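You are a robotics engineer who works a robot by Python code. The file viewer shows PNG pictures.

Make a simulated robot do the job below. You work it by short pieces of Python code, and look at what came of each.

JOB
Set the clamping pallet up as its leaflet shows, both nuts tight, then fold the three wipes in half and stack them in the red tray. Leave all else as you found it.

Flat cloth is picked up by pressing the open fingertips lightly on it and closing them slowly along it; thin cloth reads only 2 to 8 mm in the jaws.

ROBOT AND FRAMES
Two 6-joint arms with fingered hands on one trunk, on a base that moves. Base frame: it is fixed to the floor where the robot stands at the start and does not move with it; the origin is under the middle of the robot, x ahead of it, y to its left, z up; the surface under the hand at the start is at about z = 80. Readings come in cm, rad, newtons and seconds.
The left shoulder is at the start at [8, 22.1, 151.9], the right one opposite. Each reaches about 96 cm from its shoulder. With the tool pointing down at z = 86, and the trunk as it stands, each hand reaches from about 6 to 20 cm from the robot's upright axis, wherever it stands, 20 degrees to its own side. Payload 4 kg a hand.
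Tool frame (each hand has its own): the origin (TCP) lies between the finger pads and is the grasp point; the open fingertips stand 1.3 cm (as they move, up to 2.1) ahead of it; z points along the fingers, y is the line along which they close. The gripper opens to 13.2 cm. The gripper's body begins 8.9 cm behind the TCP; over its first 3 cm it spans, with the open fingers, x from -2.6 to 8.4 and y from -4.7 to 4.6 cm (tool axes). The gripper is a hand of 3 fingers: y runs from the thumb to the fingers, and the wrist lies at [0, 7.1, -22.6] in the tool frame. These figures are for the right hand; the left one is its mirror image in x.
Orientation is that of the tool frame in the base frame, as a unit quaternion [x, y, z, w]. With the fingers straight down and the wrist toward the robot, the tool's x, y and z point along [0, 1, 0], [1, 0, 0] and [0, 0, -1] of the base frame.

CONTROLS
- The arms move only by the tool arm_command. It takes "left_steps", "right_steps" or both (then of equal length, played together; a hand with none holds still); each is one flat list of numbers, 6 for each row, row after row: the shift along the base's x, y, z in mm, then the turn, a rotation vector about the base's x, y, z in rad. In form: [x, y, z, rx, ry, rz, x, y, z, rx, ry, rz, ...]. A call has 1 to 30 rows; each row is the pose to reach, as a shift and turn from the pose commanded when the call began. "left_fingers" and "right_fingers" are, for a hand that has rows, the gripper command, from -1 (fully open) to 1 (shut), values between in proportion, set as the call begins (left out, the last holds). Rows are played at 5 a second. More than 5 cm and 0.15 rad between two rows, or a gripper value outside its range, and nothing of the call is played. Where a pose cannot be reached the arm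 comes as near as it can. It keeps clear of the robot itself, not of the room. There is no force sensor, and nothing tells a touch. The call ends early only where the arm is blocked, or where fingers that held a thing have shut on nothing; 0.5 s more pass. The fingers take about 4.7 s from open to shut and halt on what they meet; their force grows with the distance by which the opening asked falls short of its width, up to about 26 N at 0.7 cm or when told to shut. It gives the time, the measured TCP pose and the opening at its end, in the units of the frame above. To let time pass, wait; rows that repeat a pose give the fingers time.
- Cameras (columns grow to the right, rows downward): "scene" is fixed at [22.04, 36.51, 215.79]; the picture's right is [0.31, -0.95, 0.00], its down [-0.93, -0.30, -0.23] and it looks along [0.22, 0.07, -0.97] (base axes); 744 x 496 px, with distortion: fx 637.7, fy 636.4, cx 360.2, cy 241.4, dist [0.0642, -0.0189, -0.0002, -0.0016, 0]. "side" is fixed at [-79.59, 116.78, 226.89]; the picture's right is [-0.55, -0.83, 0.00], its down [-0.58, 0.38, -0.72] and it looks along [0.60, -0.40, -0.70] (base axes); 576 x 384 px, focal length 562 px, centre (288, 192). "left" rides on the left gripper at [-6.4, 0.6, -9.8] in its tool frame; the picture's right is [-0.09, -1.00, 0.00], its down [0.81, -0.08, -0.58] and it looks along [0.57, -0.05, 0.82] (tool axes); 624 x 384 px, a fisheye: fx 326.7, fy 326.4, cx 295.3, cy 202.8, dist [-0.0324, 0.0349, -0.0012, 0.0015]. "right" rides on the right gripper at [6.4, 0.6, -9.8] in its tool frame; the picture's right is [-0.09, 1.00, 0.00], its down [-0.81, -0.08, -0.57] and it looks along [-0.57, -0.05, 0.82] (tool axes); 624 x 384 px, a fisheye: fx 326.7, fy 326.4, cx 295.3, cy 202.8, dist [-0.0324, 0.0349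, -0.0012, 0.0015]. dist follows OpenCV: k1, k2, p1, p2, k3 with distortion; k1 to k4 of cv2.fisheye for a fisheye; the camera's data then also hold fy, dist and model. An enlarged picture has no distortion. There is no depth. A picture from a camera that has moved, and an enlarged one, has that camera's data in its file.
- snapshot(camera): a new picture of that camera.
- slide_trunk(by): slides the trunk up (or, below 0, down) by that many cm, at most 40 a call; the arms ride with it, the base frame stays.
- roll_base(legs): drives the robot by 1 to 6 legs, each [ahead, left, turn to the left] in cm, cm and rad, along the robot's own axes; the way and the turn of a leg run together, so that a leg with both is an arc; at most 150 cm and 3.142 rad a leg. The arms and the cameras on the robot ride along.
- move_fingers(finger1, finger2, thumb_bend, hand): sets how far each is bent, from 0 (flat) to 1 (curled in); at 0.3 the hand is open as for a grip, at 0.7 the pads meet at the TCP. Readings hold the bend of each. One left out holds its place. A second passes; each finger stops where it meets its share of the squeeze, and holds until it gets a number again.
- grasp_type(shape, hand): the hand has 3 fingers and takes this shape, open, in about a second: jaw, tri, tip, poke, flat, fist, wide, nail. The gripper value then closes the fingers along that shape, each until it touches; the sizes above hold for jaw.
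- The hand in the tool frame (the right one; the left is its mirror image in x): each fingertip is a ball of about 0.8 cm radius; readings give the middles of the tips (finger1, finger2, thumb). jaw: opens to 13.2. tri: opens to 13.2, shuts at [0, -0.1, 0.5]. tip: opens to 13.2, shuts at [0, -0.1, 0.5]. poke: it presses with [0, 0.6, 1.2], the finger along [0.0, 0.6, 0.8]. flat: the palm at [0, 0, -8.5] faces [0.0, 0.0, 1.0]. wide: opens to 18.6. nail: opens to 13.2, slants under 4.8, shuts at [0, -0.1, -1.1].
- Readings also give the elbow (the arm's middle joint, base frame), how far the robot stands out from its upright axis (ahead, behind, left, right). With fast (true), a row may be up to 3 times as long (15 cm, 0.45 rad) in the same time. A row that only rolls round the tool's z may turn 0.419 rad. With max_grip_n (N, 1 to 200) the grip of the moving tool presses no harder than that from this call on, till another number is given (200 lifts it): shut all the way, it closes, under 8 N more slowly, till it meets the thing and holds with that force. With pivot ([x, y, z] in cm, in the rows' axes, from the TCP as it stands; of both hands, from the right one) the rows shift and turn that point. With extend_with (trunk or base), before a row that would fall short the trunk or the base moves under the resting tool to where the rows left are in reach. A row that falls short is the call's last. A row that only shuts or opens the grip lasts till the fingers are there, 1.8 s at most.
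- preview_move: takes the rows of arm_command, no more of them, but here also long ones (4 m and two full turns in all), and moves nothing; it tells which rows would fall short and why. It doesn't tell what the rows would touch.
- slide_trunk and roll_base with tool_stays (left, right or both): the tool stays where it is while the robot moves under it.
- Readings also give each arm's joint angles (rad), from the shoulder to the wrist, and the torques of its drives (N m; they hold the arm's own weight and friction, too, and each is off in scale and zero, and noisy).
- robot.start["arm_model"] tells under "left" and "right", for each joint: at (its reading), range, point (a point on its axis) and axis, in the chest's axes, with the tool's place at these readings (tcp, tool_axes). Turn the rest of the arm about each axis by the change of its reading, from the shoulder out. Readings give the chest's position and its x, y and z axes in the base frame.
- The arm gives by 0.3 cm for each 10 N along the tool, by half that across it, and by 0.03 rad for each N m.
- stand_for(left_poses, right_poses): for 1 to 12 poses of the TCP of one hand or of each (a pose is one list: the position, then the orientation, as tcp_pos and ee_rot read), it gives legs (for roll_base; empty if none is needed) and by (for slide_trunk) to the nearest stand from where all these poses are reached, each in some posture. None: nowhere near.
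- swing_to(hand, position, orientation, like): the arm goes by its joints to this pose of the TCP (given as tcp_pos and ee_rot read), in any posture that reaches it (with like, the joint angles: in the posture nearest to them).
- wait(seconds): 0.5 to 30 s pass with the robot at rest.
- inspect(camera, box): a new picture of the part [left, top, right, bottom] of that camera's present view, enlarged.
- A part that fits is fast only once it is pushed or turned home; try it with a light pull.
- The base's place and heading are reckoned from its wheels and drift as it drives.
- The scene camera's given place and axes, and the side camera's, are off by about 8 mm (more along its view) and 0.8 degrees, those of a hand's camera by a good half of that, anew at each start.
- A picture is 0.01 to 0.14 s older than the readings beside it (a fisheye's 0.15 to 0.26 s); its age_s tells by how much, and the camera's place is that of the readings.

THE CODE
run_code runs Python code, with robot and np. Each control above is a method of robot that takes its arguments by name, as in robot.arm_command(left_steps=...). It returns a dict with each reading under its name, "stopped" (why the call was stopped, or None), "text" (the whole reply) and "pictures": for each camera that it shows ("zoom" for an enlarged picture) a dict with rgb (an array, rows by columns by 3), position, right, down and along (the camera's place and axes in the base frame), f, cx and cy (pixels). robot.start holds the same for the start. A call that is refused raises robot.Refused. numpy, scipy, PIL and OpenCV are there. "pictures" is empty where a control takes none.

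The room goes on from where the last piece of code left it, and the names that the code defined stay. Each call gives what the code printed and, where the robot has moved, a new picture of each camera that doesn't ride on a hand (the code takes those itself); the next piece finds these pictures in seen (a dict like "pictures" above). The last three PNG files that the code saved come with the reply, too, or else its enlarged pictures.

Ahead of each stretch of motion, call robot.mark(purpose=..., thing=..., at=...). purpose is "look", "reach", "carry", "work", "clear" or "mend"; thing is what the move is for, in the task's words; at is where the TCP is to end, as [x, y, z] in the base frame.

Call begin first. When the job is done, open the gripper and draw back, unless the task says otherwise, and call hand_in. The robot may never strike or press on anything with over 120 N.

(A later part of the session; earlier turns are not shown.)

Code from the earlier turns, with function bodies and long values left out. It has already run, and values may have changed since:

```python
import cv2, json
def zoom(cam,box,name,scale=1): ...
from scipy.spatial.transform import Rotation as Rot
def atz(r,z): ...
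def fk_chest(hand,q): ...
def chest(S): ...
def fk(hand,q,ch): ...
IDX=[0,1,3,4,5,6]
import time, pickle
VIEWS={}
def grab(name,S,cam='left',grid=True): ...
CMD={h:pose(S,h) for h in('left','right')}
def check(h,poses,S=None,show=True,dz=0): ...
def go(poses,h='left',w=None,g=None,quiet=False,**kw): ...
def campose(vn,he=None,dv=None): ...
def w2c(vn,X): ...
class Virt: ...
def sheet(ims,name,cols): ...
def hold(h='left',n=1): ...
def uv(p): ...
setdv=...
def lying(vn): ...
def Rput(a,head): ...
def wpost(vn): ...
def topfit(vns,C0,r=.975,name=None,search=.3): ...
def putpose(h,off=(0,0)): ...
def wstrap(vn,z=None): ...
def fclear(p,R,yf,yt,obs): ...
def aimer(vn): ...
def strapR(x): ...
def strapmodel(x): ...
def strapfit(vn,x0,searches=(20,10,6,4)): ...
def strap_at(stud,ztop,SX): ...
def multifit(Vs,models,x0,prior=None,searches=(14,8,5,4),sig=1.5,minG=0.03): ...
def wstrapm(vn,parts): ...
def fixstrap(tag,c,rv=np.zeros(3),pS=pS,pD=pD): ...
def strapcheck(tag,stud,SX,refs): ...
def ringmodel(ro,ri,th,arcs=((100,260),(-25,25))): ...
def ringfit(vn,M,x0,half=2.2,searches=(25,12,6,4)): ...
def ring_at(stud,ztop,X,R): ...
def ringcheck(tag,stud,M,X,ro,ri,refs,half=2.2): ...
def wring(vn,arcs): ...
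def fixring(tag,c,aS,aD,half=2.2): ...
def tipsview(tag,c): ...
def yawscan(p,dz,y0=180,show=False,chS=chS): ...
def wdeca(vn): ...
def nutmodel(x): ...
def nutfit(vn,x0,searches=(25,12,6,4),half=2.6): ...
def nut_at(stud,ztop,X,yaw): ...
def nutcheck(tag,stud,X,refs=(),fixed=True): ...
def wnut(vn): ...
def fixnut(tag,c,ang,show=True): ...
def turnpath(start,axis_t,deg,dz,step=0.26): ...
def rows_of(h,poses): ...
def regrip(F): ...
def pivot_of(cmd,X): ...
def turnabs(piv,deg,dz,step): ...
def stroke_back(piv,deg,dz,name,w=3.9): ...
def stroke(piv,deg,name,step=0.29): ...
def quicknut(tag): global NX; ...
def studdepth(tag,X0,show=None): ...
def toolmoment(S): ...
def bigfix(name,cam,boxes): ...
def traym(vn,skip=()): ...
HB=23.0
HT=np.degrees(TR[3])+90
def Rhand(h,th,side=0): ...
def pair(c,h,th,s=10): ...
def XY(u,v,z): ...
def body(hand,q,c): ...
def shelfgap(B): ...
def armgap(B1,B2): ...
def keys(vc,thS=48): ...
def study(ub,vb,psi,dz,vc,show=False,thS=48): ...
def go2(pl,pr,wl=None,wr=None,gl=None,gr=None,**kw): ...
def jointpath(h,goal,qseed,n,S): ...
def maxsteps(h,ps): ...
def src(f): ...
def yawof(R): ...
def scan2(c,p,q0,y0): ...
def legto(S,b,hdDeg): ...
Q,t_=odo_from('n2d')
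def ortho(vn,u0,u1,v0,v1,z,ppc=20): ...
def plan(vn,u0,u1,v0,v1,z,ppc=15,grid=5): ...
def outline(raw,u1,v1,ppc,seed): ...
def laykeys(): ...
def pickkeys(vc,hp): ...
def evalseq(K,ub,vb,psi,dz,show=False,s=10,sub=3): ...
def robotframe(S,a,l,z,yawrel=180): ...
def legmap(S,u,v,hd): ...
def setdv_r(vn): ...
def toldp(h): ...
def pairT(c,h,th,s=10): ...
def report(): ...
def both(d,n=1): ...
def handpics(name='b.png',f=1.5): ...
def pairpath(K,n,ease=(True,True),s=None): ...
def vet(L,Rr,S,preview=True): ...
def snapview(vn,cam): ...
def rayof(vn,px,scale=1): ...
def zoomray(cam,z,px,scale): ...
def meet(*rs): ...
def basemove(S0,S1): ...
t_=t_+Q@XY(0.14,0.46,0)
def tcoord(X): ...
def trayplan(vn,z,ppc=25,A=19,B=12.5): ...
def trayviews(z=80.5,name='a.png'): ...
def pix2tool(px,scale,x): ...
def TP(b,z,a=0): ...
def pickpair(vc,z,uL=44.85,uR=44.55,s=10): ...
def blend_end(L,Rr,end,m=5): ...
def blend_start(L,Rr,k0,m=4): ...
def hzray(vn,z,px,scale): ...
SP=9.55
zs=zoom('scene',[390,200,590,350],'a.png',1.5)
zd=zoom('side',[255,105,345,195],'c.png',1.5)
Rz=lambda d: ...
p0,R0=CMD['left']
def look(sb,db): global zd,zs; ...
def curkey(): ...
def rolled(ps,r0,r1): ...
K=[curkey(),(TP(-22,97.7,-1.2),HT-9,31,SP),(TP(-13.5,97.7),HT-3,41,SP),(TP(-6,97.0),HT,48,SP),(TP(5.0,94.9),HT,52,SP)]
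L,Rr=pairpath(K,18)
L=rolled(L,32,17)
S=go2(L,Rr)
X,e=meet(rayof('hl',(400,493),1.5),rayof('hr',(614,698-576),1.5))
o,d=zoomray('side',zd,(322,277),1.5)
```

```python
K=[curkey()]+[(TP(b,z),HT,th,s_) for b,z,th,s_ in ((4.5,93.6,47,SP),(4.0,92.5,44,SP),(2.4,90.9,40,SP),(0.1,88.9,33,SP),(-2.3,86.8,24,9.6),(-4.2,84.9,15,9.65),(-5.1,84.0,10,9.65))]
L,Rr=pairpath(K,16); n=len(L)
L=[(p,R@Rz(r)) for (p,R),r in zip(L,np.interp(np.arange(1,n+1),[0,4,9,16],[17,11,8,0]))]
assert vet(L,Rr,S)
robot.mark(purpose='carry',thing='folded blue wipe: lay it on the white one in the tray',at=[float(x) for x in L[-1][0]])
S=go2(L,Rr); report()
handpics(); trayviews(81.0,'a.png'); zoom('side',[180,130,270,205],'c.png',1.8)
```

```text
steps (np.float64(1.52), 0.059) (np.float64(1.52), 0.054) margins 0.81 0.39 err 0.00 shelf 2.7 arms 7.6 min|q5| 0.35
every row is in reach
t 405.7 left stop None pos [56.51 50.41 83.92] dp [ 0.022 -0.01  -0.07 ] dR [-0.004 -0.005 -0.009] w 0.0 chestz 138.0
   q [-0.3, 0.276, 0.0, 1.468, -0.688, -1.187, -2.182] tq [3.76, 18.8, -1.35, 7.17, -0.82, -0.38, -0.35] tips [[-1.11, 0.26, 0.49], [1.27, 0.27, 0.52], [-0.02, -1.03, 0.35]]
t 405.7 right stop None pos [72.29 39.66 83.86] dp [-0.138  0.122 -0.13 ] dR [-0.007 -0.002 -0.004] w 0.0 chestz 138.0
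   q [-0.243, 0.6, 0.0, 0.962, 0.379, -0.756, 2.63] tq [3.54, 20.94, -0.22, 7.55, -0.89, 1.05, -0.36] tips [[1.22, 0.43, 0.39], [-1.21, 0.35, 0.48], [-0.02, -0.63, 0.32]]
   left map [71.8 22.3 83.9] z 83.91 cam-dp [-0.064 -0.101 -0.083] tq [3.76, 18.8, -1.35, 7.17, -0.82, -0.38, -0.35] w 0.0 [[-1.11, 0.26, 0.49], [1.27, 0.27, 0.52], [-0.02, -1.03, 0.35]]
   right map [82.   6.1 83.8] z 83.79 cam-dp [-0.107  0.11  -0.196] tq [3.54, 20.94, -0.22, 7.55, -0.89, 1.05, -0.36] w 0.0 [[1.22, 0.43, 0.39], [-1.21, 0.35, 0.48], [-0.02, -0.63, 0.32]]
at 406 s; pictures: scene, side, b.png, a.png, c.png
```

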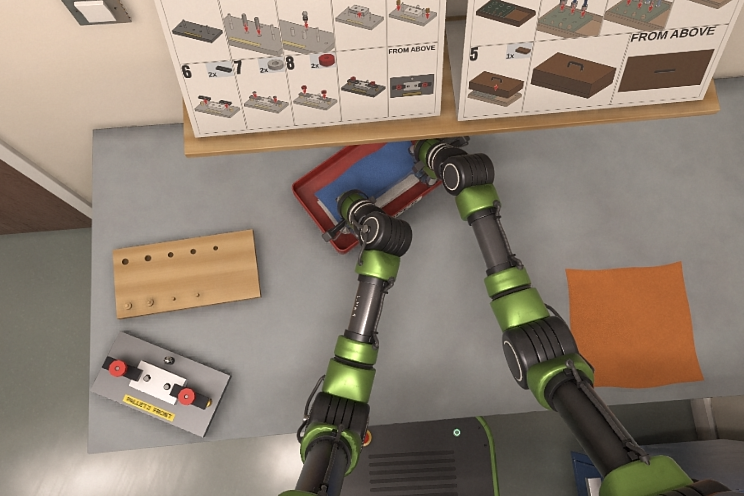

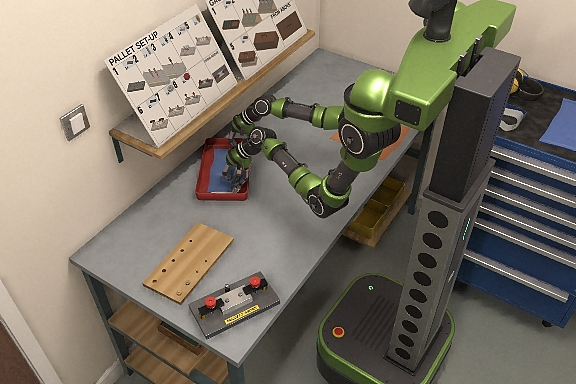

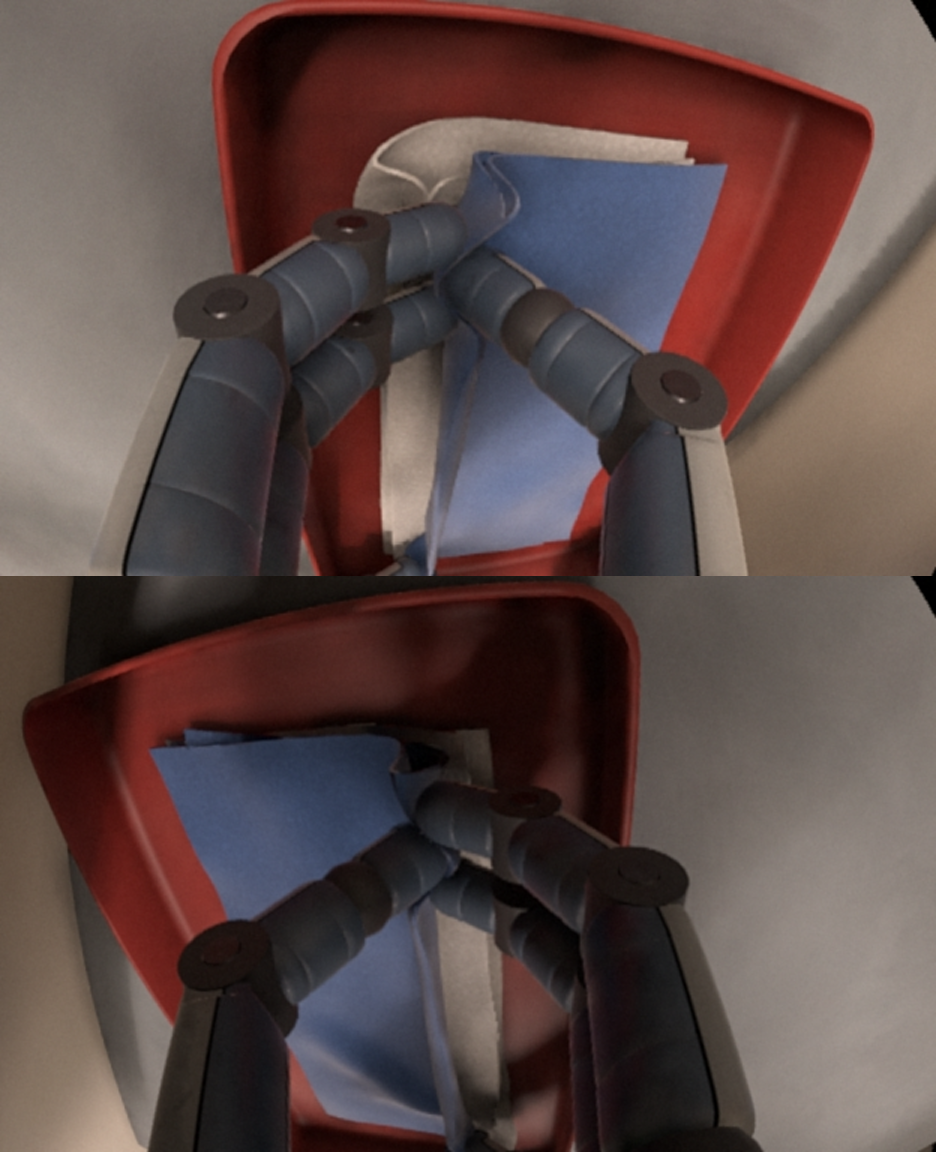

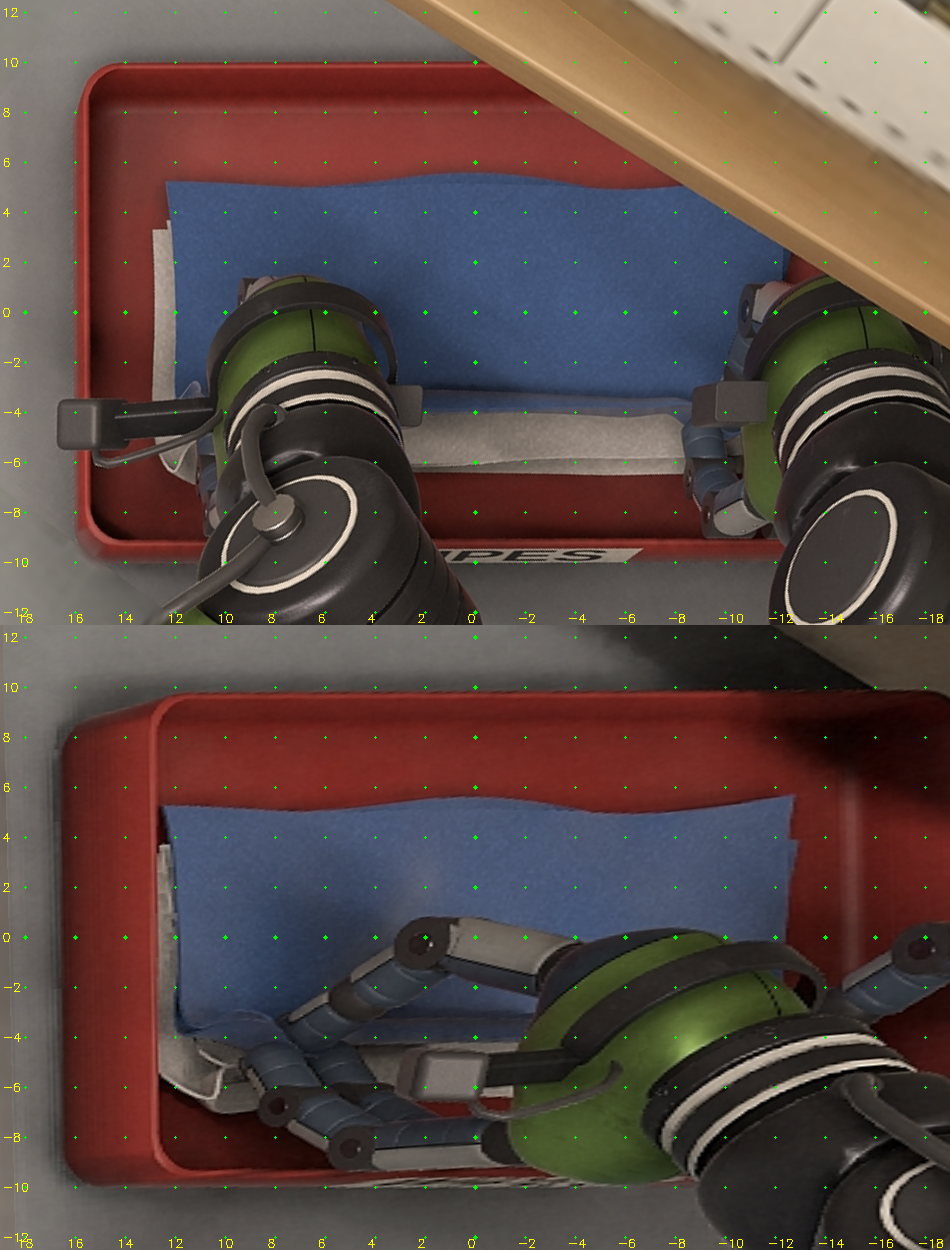

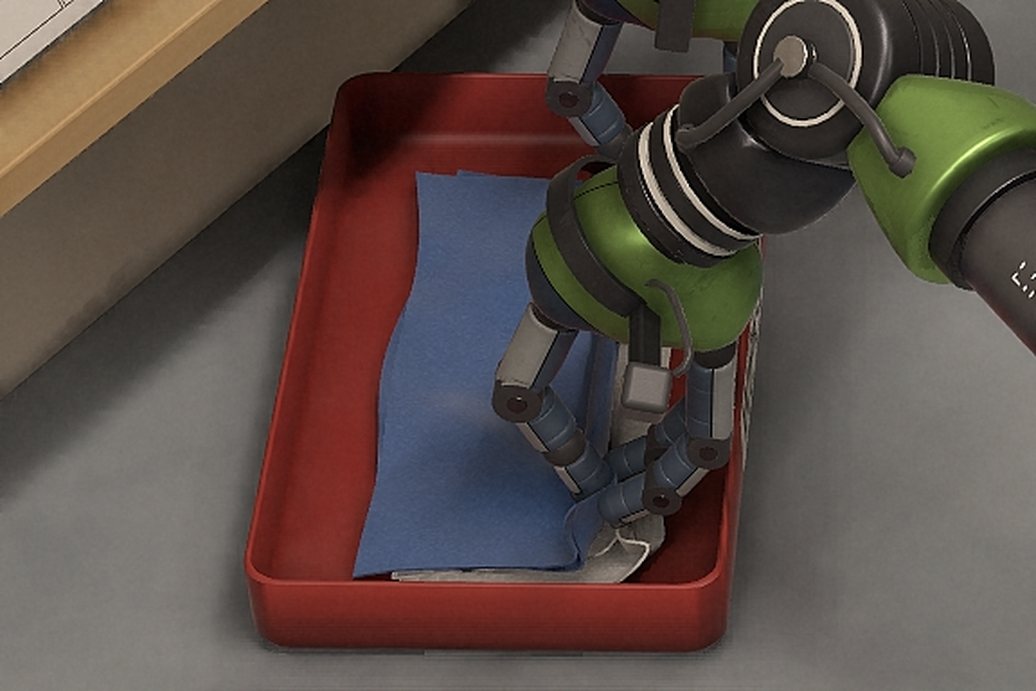

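```python
K=[curkey(),(TP(-5.3,84.8),HT,25,9.55)]
L,Rr=pairpath(K,3,ease=(False,False))
assert vet(L,Rr,S,preview=False) is None
S=go2(L,Rr)
robot.mark(purpose='clear',thing='blue wipe in the red tray',at=[float(x) for x in pairT(TP(-8,88.5),HT,28)[0][0]])
S=go2(hold('left',1),hold('right',1),wl=1.3,wr=1.3)
K=[curkey(),(TP(-5.9,86.2),HT,27,9.6),(TP(-8,88.5),HT,28,9.7)]
L,Rr=pairpath(K,4,ease=(False,True)); vet(L,Rr,S,preview=False)
S=go2(L,Rr,wl=3.5,wr=3.5); report()
handpics(); trayviews(81.0,'a.png'); zoom('side',[180,130,270,205],'c.png',1.8)
```

```text
steps (np.float64(0.28), 0.087) (np.float64(0.28), 0.087) margins 0.85 0.44 err 0.00 shelf 4.3 arms 7.2 min|q5| 0.58
t 406.9 left stop None pos [56.49 50.22 84.7 ] dp [ 0.032  0.022 -0.09 ] dR [-0.007 -0.001 -0.014] w 0.0 chestz 138.0
   q [-0.389, 0.188, 0.0, 1.508, -0.991, -1.093, -1.976] tq [2.38, 16.8, -1.34, 7.47, -0.78, -0.27, -0.26] tips [[-1.11, 0.26, 0.49], [1.27, 0.27, 0.52], [-0.02, -1.03, 0.35]]
t 406.9 right stop None pos [72.16 39.5  84.62] dp [-0.073  0.071 -0.17 ] dR [-0.006  0.    -0.004] w 0.0 chestz 138.0
   q [-0.209, 0.436, 0.0, 1.148, 0.644, -0.579, 2.41] tq [2.28, 17.64, -0.02, 8.25, -0.35, 1.39, -0.47] tips [[1.22, 0.43, 0.39], [-1.21, 0.35, 0.48], [-0.02, -0.63, 0.32]]
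t 408.7 left stop None pos [56.44 50.3  84.72] dp [-0.018  0.102 -0.07 ] dR [-0.001 -0.001 -0.013] w 1.45 chestz 138.0
   q [-0.389, 0.187, 0.0, 1.508, -0.998, -1.091, -1.972] tq [0.93, 19.31, -1.2, 8.2, -0.5, 0.16, -0.02] tips [[-1.21, 1.56, 0.53], [1.18, 1.44, 0.56], [0.02, -1.65, 0.4]]
t 408.7 right stop None pos [72.14 39.51 84.76] dp [-0.093  0.081 -0.03 ] dR [-0.006 -0.002 -0.005] w 1.29 chestz 138.0
   q [-0.209, 0.435, 0.0, 1.154, 0.642, -0.579, 2.412] tq [0.18, 16.8, -0.37, 7.9, 0.31, 0.66, -0.01] tips [[1.13, 1.41, 0.44], [-1.27, 1.46, 0.49], [-0.03, -1.58, 0.37]]
steps (np.float64(1.5), 0.035) (np.float64(1.5), 0.035) margins 0.82 0.56 err 0.00 shelf 7.1 arms 7.2 min|q5| 0.59
t 410.1 left stop None pos [54.78 48.16 88.41] dp [-0.032  0.107 -0.08 ] dR [-0.003  0.002 -0.008] w 3.56 chestz 138.0
   q [-0.456, 0.14, 0.0, 1.653, -1.037, -1.183, -2.004] tq [0.32, 17.33, -1.3, 8.13, -0.48, 0.17, -0.04] tips [[-1.2, 2.53, 0.52], [1.21, 2.5, 0.53], [-0.01, -2.62, 0.38]]
t 410.1 right stop None pos [70.72 37.21 88.36] dp [-0.114  0.096 -0.13 ] dR [-0.006  0.    -0.006] w 3.43 chestz 138.0
   q [-0.182, 0.335, 0.0, 1.386, 0.625, -0.665, 2.461] tq [0.55, 15.68, -0.29, 7.19, 0.33, 0.7, -0.02] tips [[1.24, 2.45, 0.51], [-1.16, 2.48, 0.44], [0.07, -2.71, 0.44]]
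   left map [69.4 21.  88.4] z 88.38 cam-dp [-0.094  0.024 -0.11 ] tq [0.32, 17.33, -1.3, 8.13, -0.48, 0.17, -0.04] w 3.56 [[-1.2, 2.53, 0.52], [1.21, 2.5, 0.53], [-0.01, -2.62, 0.38]]
   right map [79.6  4.6 88.3] z 88.32 cam-dp [-0.108  0.103 -0.171] tq [0.55, 15.68, -0.29, 7.19, 0.33, 0.7, -0.02] w 3.43 [[1.24, 2.45, 0.51], [-1.16, 2.48, 0.44], [0.07, -2.71, 0.44]]
at 410 s; pictures: scene, side, b.png, a.png, c.png
```

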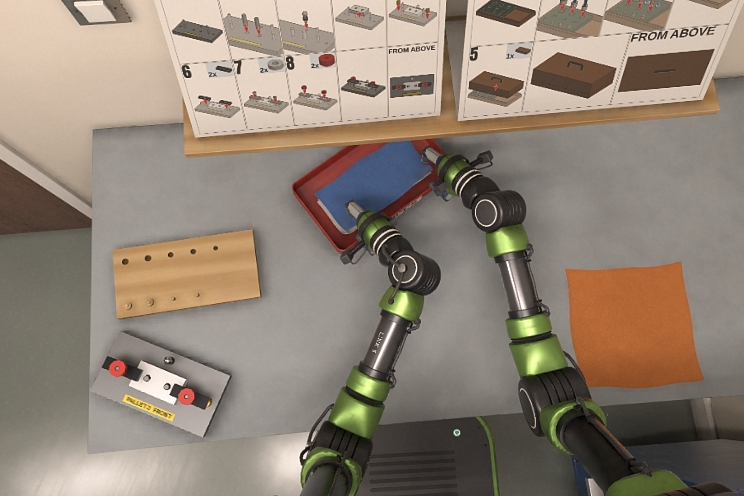

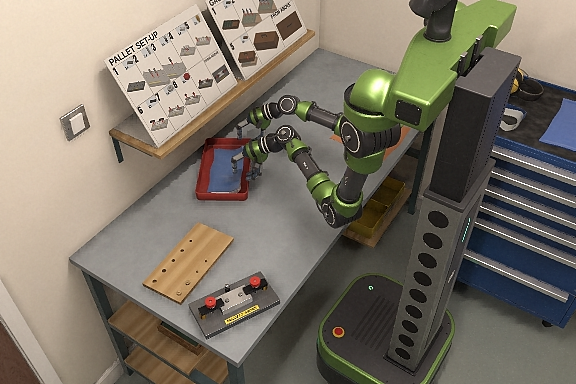

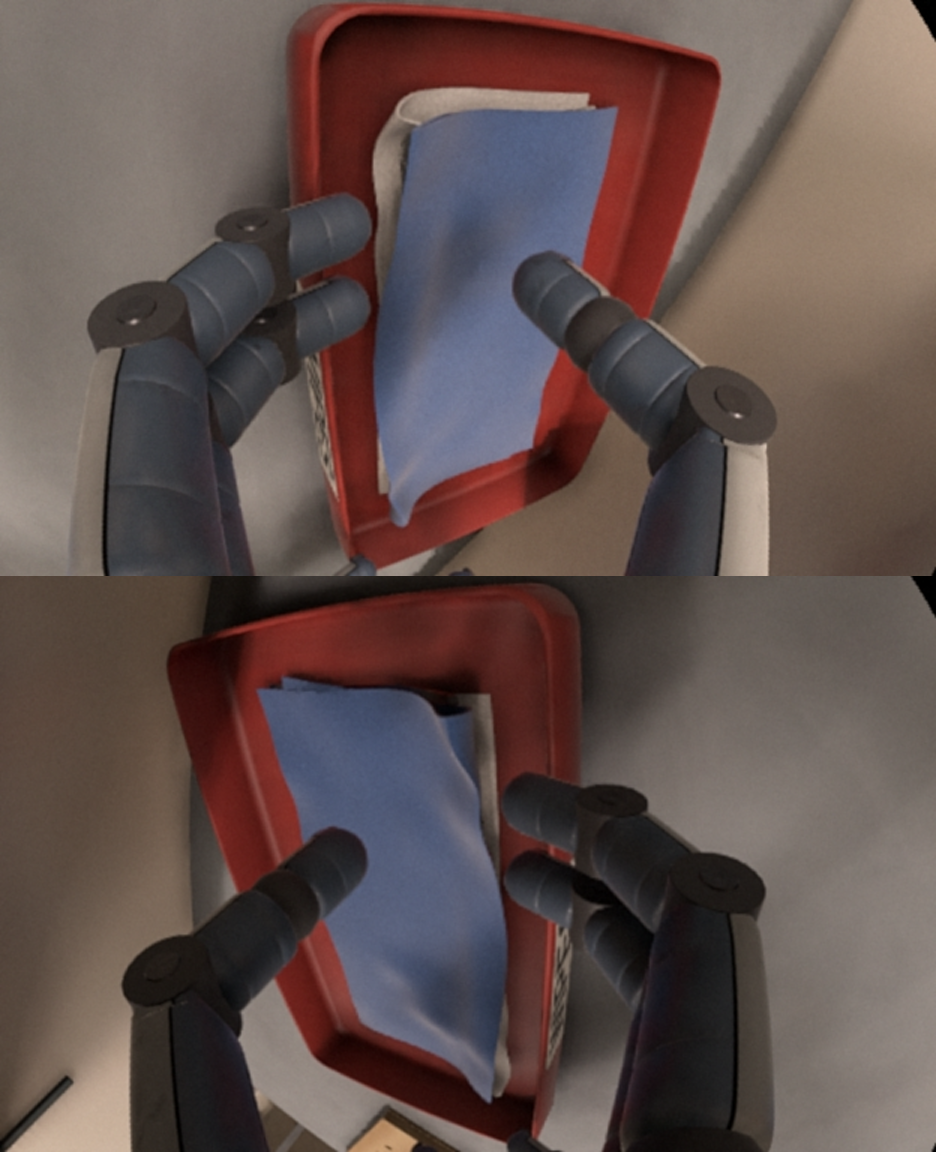

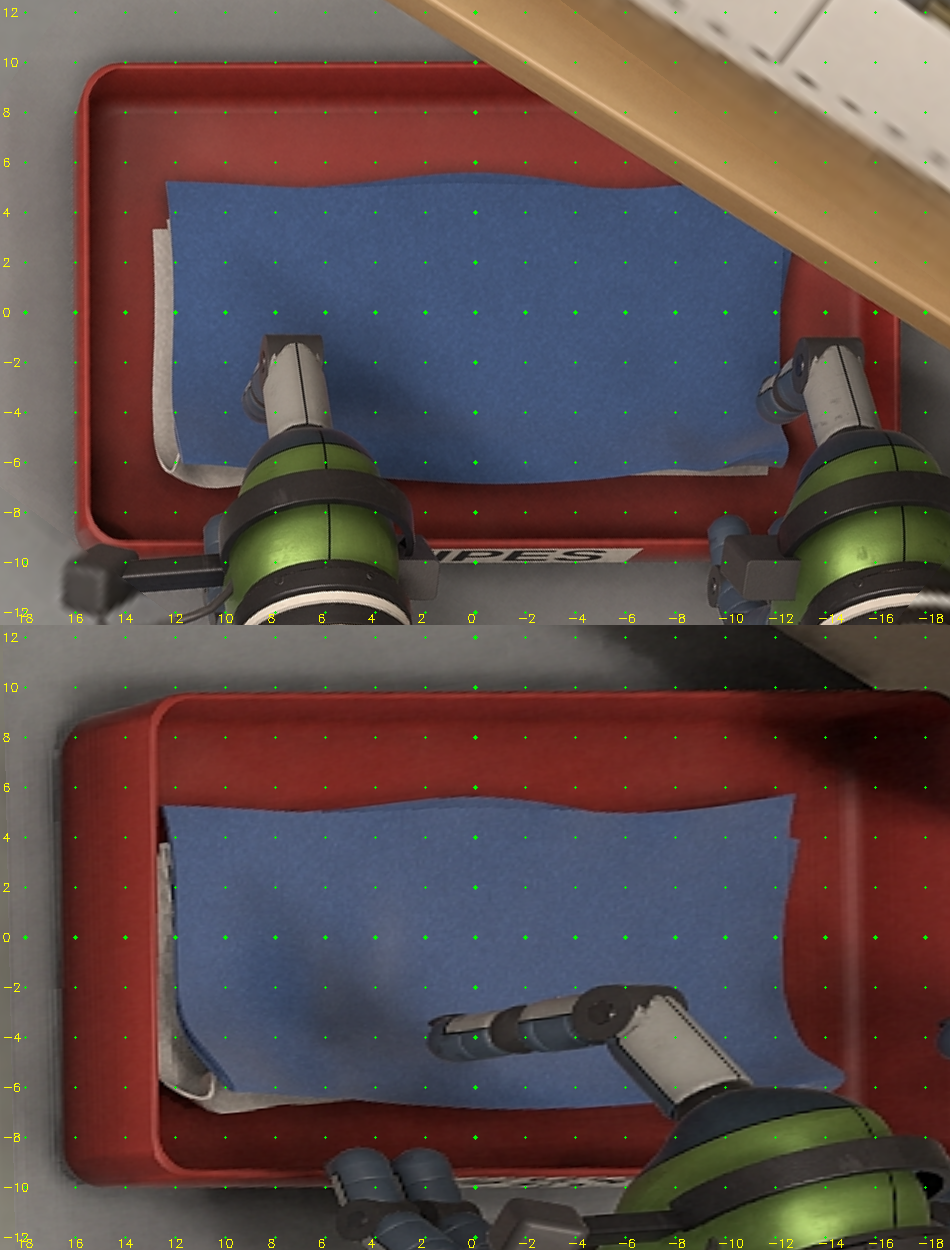

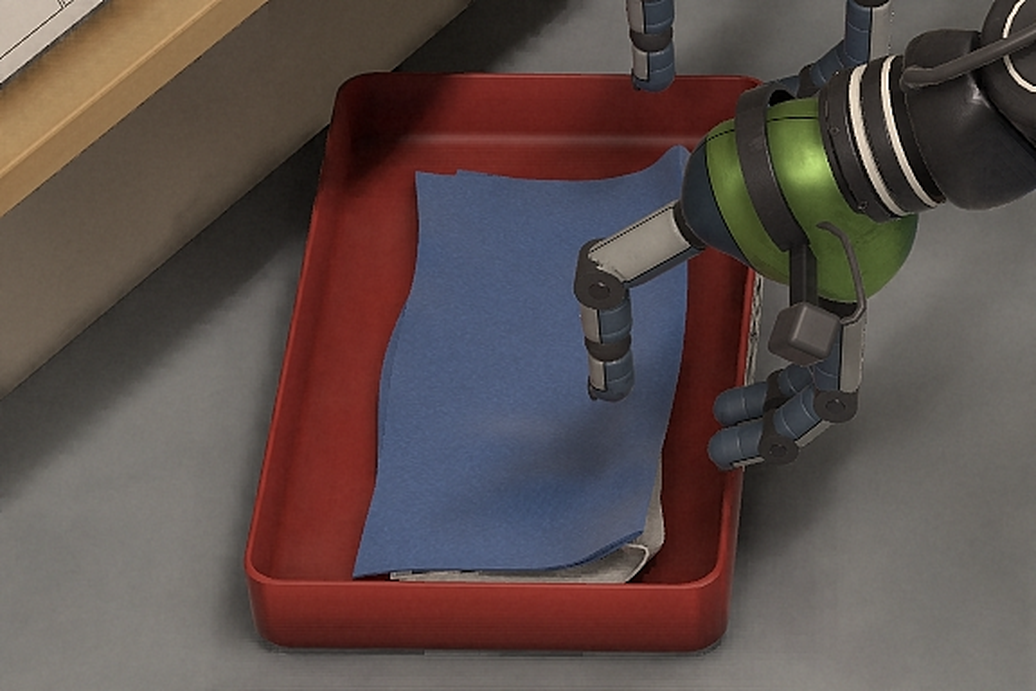

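```python
VO=-34.65
K=[curkey(),(TP(-15,90),HT-5,25,9.8),(XY(57,-10,90),HB+11,13,10),(XY(48,-28,88),HB+3,3,10),(XY(45.2,-34,85),HB,0,10),(XY(44.7,VO,82.05),HB,0,10)]
L,Rr=pairpath(K,19); L,Rr=blend_end(L,Rr,pickpair(VO,82.05))
print(vet(L,Rr,S,preview=False))
r=robot.preview_move(left_steps=rows_of('left',L),right_steps=rows_of('right',Rr)); print(r['text'])
a=check('left',L,S,show=False); b=check('right',Rr,S,show=False); c_=chest(S)
for (ql,_),(qr,_),l,r in list(zip(a,b,L,Rr))[::2]:
    B=[body(h,q,c_) for h,q in (('left',ql),('right',qr))]
    print(uv(Q.T@(l[0]-t_)),uv(Q.T@(r[0]-t_)),ql[IDX],qr[IDX],'gap %.1f'%armgap(*B),'elbows',uv(fk('left',ql,c_)[2][3]),uv(fk('right',qr,c_)[2][3]))
```

```text
steps (np.float64(3.6), 0.056) (np.float64(3.89), 0.056) margins 0.50 0.29 err 0.00 shelf 7.4 arms 1.5 min|q5| 0.69
None
every row is in reach
left fingertips at the last pose, as now bent (base frame): [[48.0, -3.4, 81.5], [49.0, -5.6, 81.5], [53.2, -2.4, 81.6]]
right fingertips at the last pose, as now bent (base frame): [[56.7, -24.0, 81.5], [55.8, -21.8, 81.5], [61.0, -20.8, 81.6]]
[68.4 20.5 88.8] [78.4  3.8 88.8] [-0.467  0.129  1.675 -1.028 -1.197 -2.016] [-0.175  0.311  1.43   0.602 -0.686  2.492] gap 7.4 elbows [ 23.9  29.5 101.3] [ 30.4  -8.3 103.5]
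[64.2 17.7 90. ] [73.   0.3 90. ] [-0.547  0.061  1.814 -0.969 -1.261 -2.089] [-0.143  0.167  1.684  0.46  -0.797  2.65 ] gap 7.9 elbows [ 21.4  30.3 100.9] [ 25.4  -9.4 101.6]
[61.2 13.  90. ] [68.5 -5.4 90. ] [-0.648  0.059  1.844 -0.915 -1.318 -2.119] [-0.055  0.058  1.846  0.404 -0.899  2.703] gap 8.1 elbows [ 21.   29.8 100.8] [ 21.4 -10.4 100.8]
[58.4  7.5 90. ] [ 64.1 -11.6  90. ] [-0.753  0.095  1.829 -0.861 -1.377 -2.14 ] [ 0.071 -0.025  1.968  0.394 -1.008  2.703] gap 8.0 elbows [ 21.5  28.4 101.1] [ 18.3 -10.9 100.4]
[55.8  1.5 90. ] [ 60. -18.  90.] [-0.855  0.161  1.772 -0.814 -1.435 -2.141] [ 0.23  -0.074  2.046  0.422 -1.123  2.655] gap 7.5 elbows [ 22.5  26.  101.6] [ 16.5 -10.9 100.3]
[53.1 -4.6 89.9] [ 56.2 -24.4  89.9] [-0.952  0.25   1.671 -0.777 -1.485 -2.113] [ 0.409 -0.086  2.077  0.473 -1.242  2.57 ] gap 6.6 elbows [ 23.6  22.8 102.6] [ 16.  -10.9 100.3]
[ 50.4 -11.   89.2] [ 52.5 -30.9  89.2] [-1.039  0.359  1.514 -0.739 -1.507 -2.057] [ 0.595 -0.063  2.053  0.522 -1.354  2.464] gap 5.2 elbows [ 24.5  18.9 104.3] [ 16.7 -11.5 100.3]
[ 47.8 -17.3  88.2] [ 48.9 -37.2  88.2] [-1.11   0.486  1.301 -0.698 -1.485 -1.986] [ 0.763 -0.012  1.984  0.549 -1.438  2.364] gap 3.8 elbows [ 25.2  14.6 106.6] [ 17.8 -13.  100.4]
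[ 45.5 -23.5  85.6] [ 45.4 -43.5  85.6] [-1.166  0.649  0.968 -0.659 -1.371 -1.887] [ 0.908  0.051  1.85   0.551 -1.46   2.261] gap 2.4 elbows [ 26.    9.7 110.4] [ 18.9 -15.2 100.7]
[ 44.8 -24.6  82. ] [ 44.5 -44.6  82. ] [-1.182  0.707  0.76  -0.684 -1.263 -1.779] [ 0.941  0.048  1.749  0.57  -1.389  2.179] gap 1.5 elbows [ 26.1   8.1 112. ] [ 18.7 -15.2 100.7]
at 410 s; pictures: scene, side
```

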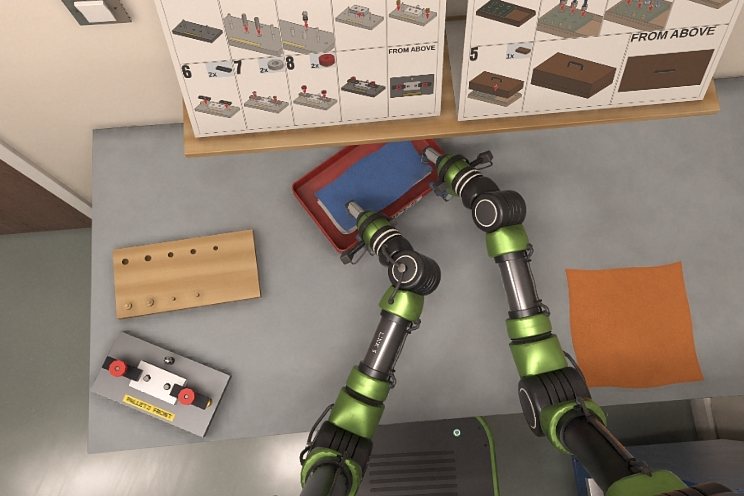

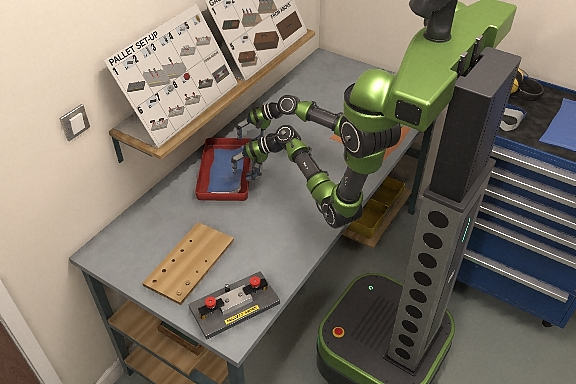

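```python
for s_ in (9.5,9,8.5,8,7,6):
    L2,R2=blend_end(L,Rr,pickpair(VO,82.05,s=s_))
    r=robot.preview_move(left_steps=rows_of('left',L2),right_steps=rows_of('right',R2)); print(s_,r['text'].split('\n')[0][:300])
```

```text
9.5 every row is in reach
9 every row is in reach
8.5 every row is in reach
8 every row is in reach
7 every row is in reach
6 left hand would fall short: row 19 (row 19: the arm is stretched; short by 0.7 cm and 0.0 rad; the last pose is in reach with the trunk moved by -40.0 cm; with extend_with the robot looks for a place from which the rows are in reach)
at 410 s; pictures: scene, side
```

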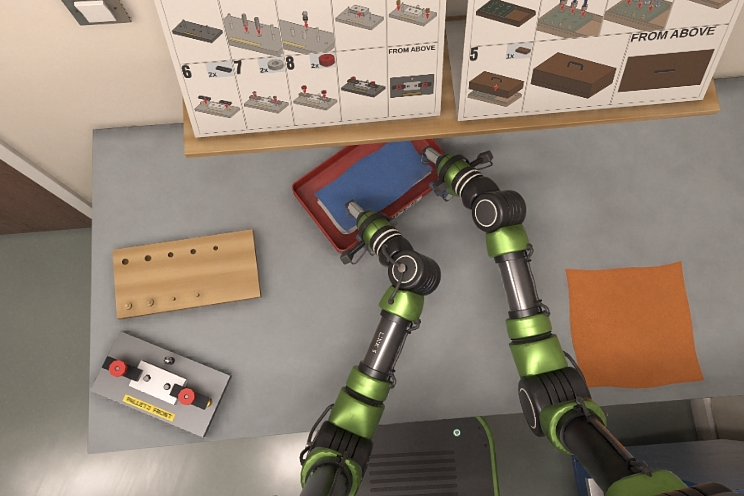

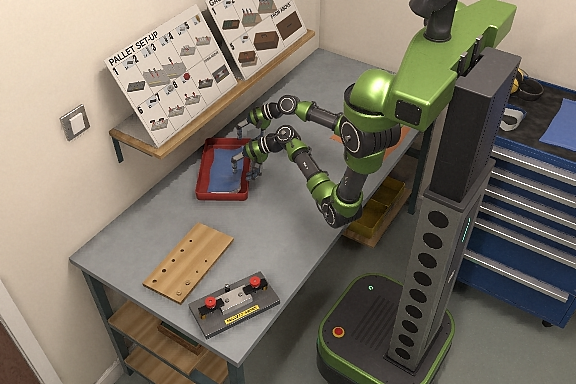

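```python
bigfix('arms','scene',[[x,y,x+186,y+124] for x in (290,450) for y in (150,250,350)])
c_=chest(S); ims=[]
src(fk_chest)
for h in ('left','right'):
    q=np.array(S[h+'_joint angles']); p,R,j=fk(h,q,c_); J=[Q.T@(x-t_) for x in j]; print(h,[uv(x) for x in J])
    mid=(J[5]*0.62+J[3]*0.38); V=Virt('arms',w2c('arms',mid)[0],24,n=800)
    d=J[5]-J[3]; d/=np.linalg.norm(d); view=J[5]-campose('arms')[0]; n_=np.cross(d,view); n_/=np.linalg.norm(n_)
    P=[J[5]-d*s+n_*k for s in range(-8,40,4) for k in (-6,-4,-2,0,2,4,6)]
    V.dots(w2c('arms',P)); V.dots(w2c('arms',[J[5],J[4],J[3],J[6]]),(255,0,0)); ims.append(V.im)
sheet(ims,'a.png',2)
```

```text
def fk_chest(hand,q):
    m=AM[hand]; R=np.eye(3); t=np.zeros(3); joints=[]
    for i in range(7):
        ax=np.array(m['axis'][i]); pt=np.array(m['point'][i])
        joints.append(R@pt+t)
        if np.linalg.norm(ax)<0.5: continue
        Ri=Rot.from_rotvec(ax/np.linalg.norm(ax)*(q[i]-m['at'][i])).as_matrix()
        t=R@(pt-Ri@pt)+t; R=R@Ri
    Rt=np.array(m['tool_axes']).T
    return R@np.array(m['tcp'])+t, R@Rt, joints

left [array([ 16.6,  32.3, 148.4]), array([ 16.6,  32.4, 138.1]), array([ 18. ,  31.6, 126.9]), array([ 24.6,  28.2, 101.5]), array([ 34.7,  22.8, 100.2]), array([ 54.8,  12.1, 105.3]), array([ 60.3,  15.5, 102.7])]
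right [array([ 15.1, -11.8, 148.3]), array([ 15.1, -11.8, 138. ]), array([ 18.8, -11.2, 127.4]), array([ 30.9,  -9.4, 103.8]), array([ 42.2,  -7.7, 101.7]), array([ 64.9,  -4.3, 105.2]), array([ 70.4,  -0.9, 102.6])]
at 410 s; pictures: a.png
```

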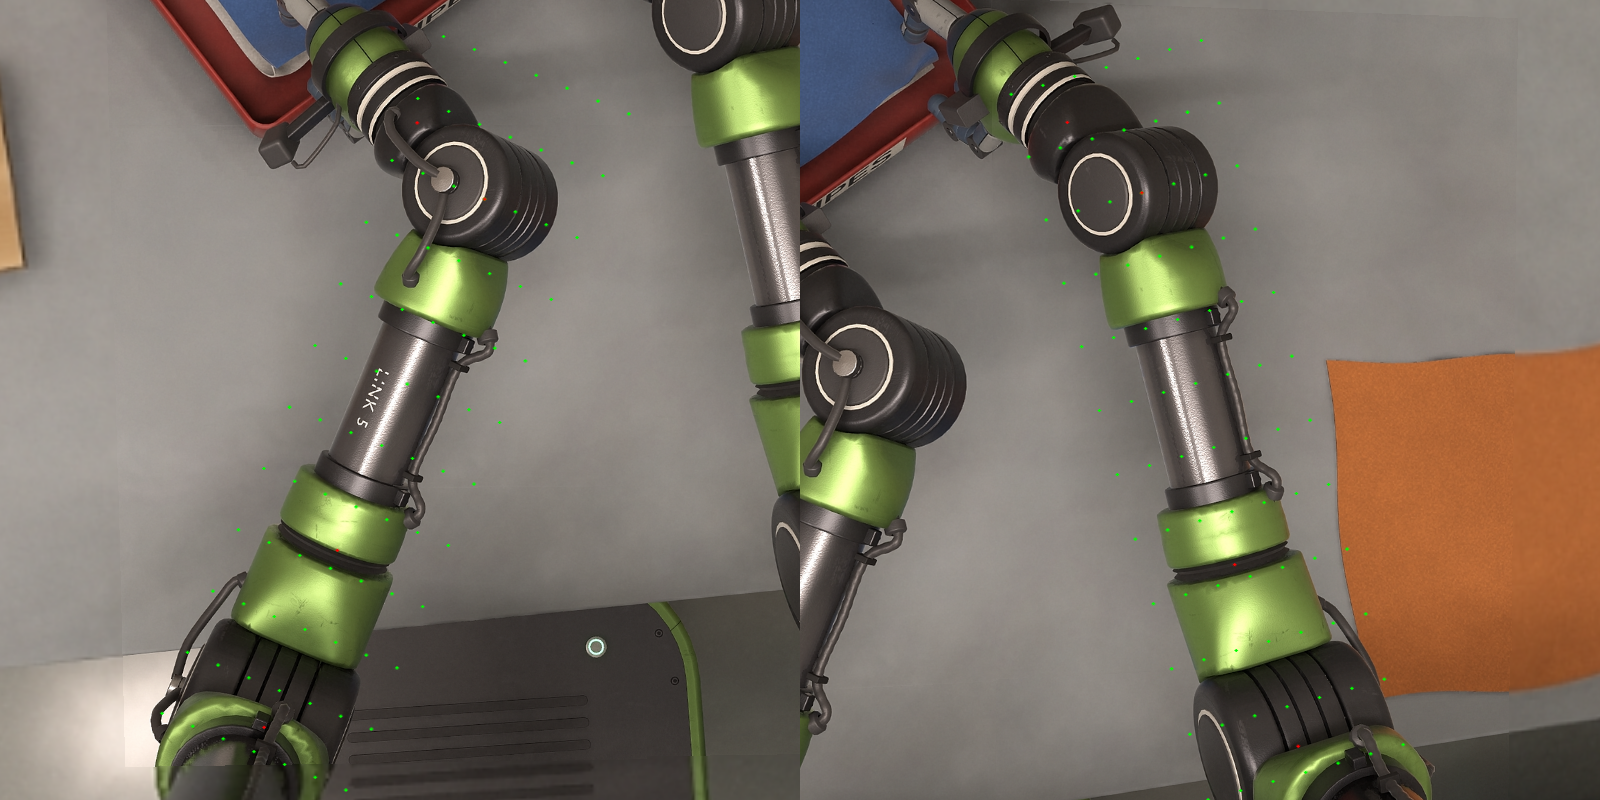

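```python
robot.mark(purpose='reach',thing='orange wipe, at its midline',at=[float(x) for x in L[-1][0]])
S=go2(L,Rr); report()
grab('oB',S); setdv('oB'); grab('oBr',S,cam='right'); setdv_r('oBr')
sheet([plan(vn,28,62,-56,-14,80.15,20)[1] for vn in ('oB','oBr')],'a.png',2); trayviews(81.0,'c.png'); zoom('scene',[520,260,744,440],'b.png',1.4)
```

```text
t 414.4 left stop None pos [50.79 -3.59 81.95] dp [-0.003 -0.034 -0.09 ] dR [-0.003 -0.001 -0.004] w 3.6 chestz 138.0
   q [-1.185, 0.696, 0.0, 0.778, -0.682, -1.265, -1.78] tq [0.67, 29.77, -1.26, 7.82, -0.37, 0.08, -0.01] tips [[-1.2, 2.53, 0.52], [1.21, 2.5, 0.53], [-0.01, -2.62, 0.38]]
t 414.4 right stop None pos [ 58.54 -21.95  81.99] dp [-0.08   0.013 -0.05 ] dR [ 0.002 -0.001 -0.001] w 3.43 chestz 138.0
   q [0.948, 0.042, 0.0, 1.758, 0.576, -1.391, 2.175] tq [0.83, 9.2, 0.46, 6.93, 0.39, 0.52, -0.08] tips [[1.24, 2.45, 0.51], [-1.16, 2.48, 0.44], [0.07, -2.71, 0.44]]
   left map [ 44.7 -24.7  81.9] z 81.94 cam-dp [-0.089 -0.124 -0.104] tq [0.67, 29.77, -1.26, 7.82, -0.37, 0.08, -0.01] w 3.6 [[-1.2, 2.53, 0.52], [1.21, 2.5, 0.53], [-0.01, -2.62, 0.38]]
   right map [ 44.5 -44.6  81.9] z 81.93 cam-dp [-0.086  0.026 -0.112] tq [0.83, 9.2, 0.46, 6.93, 0.39, 0.52, -0.08] w 3.43 [[1.24, 2.45, 0.51], [-1.16, 2.48, 0.44], [0.07, -2.71, 0.44]]
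grab oB 12.6 s
grab oBr 12.7 s
at 414 s; pictures: scene, side, a.png, c.png, b.png
```

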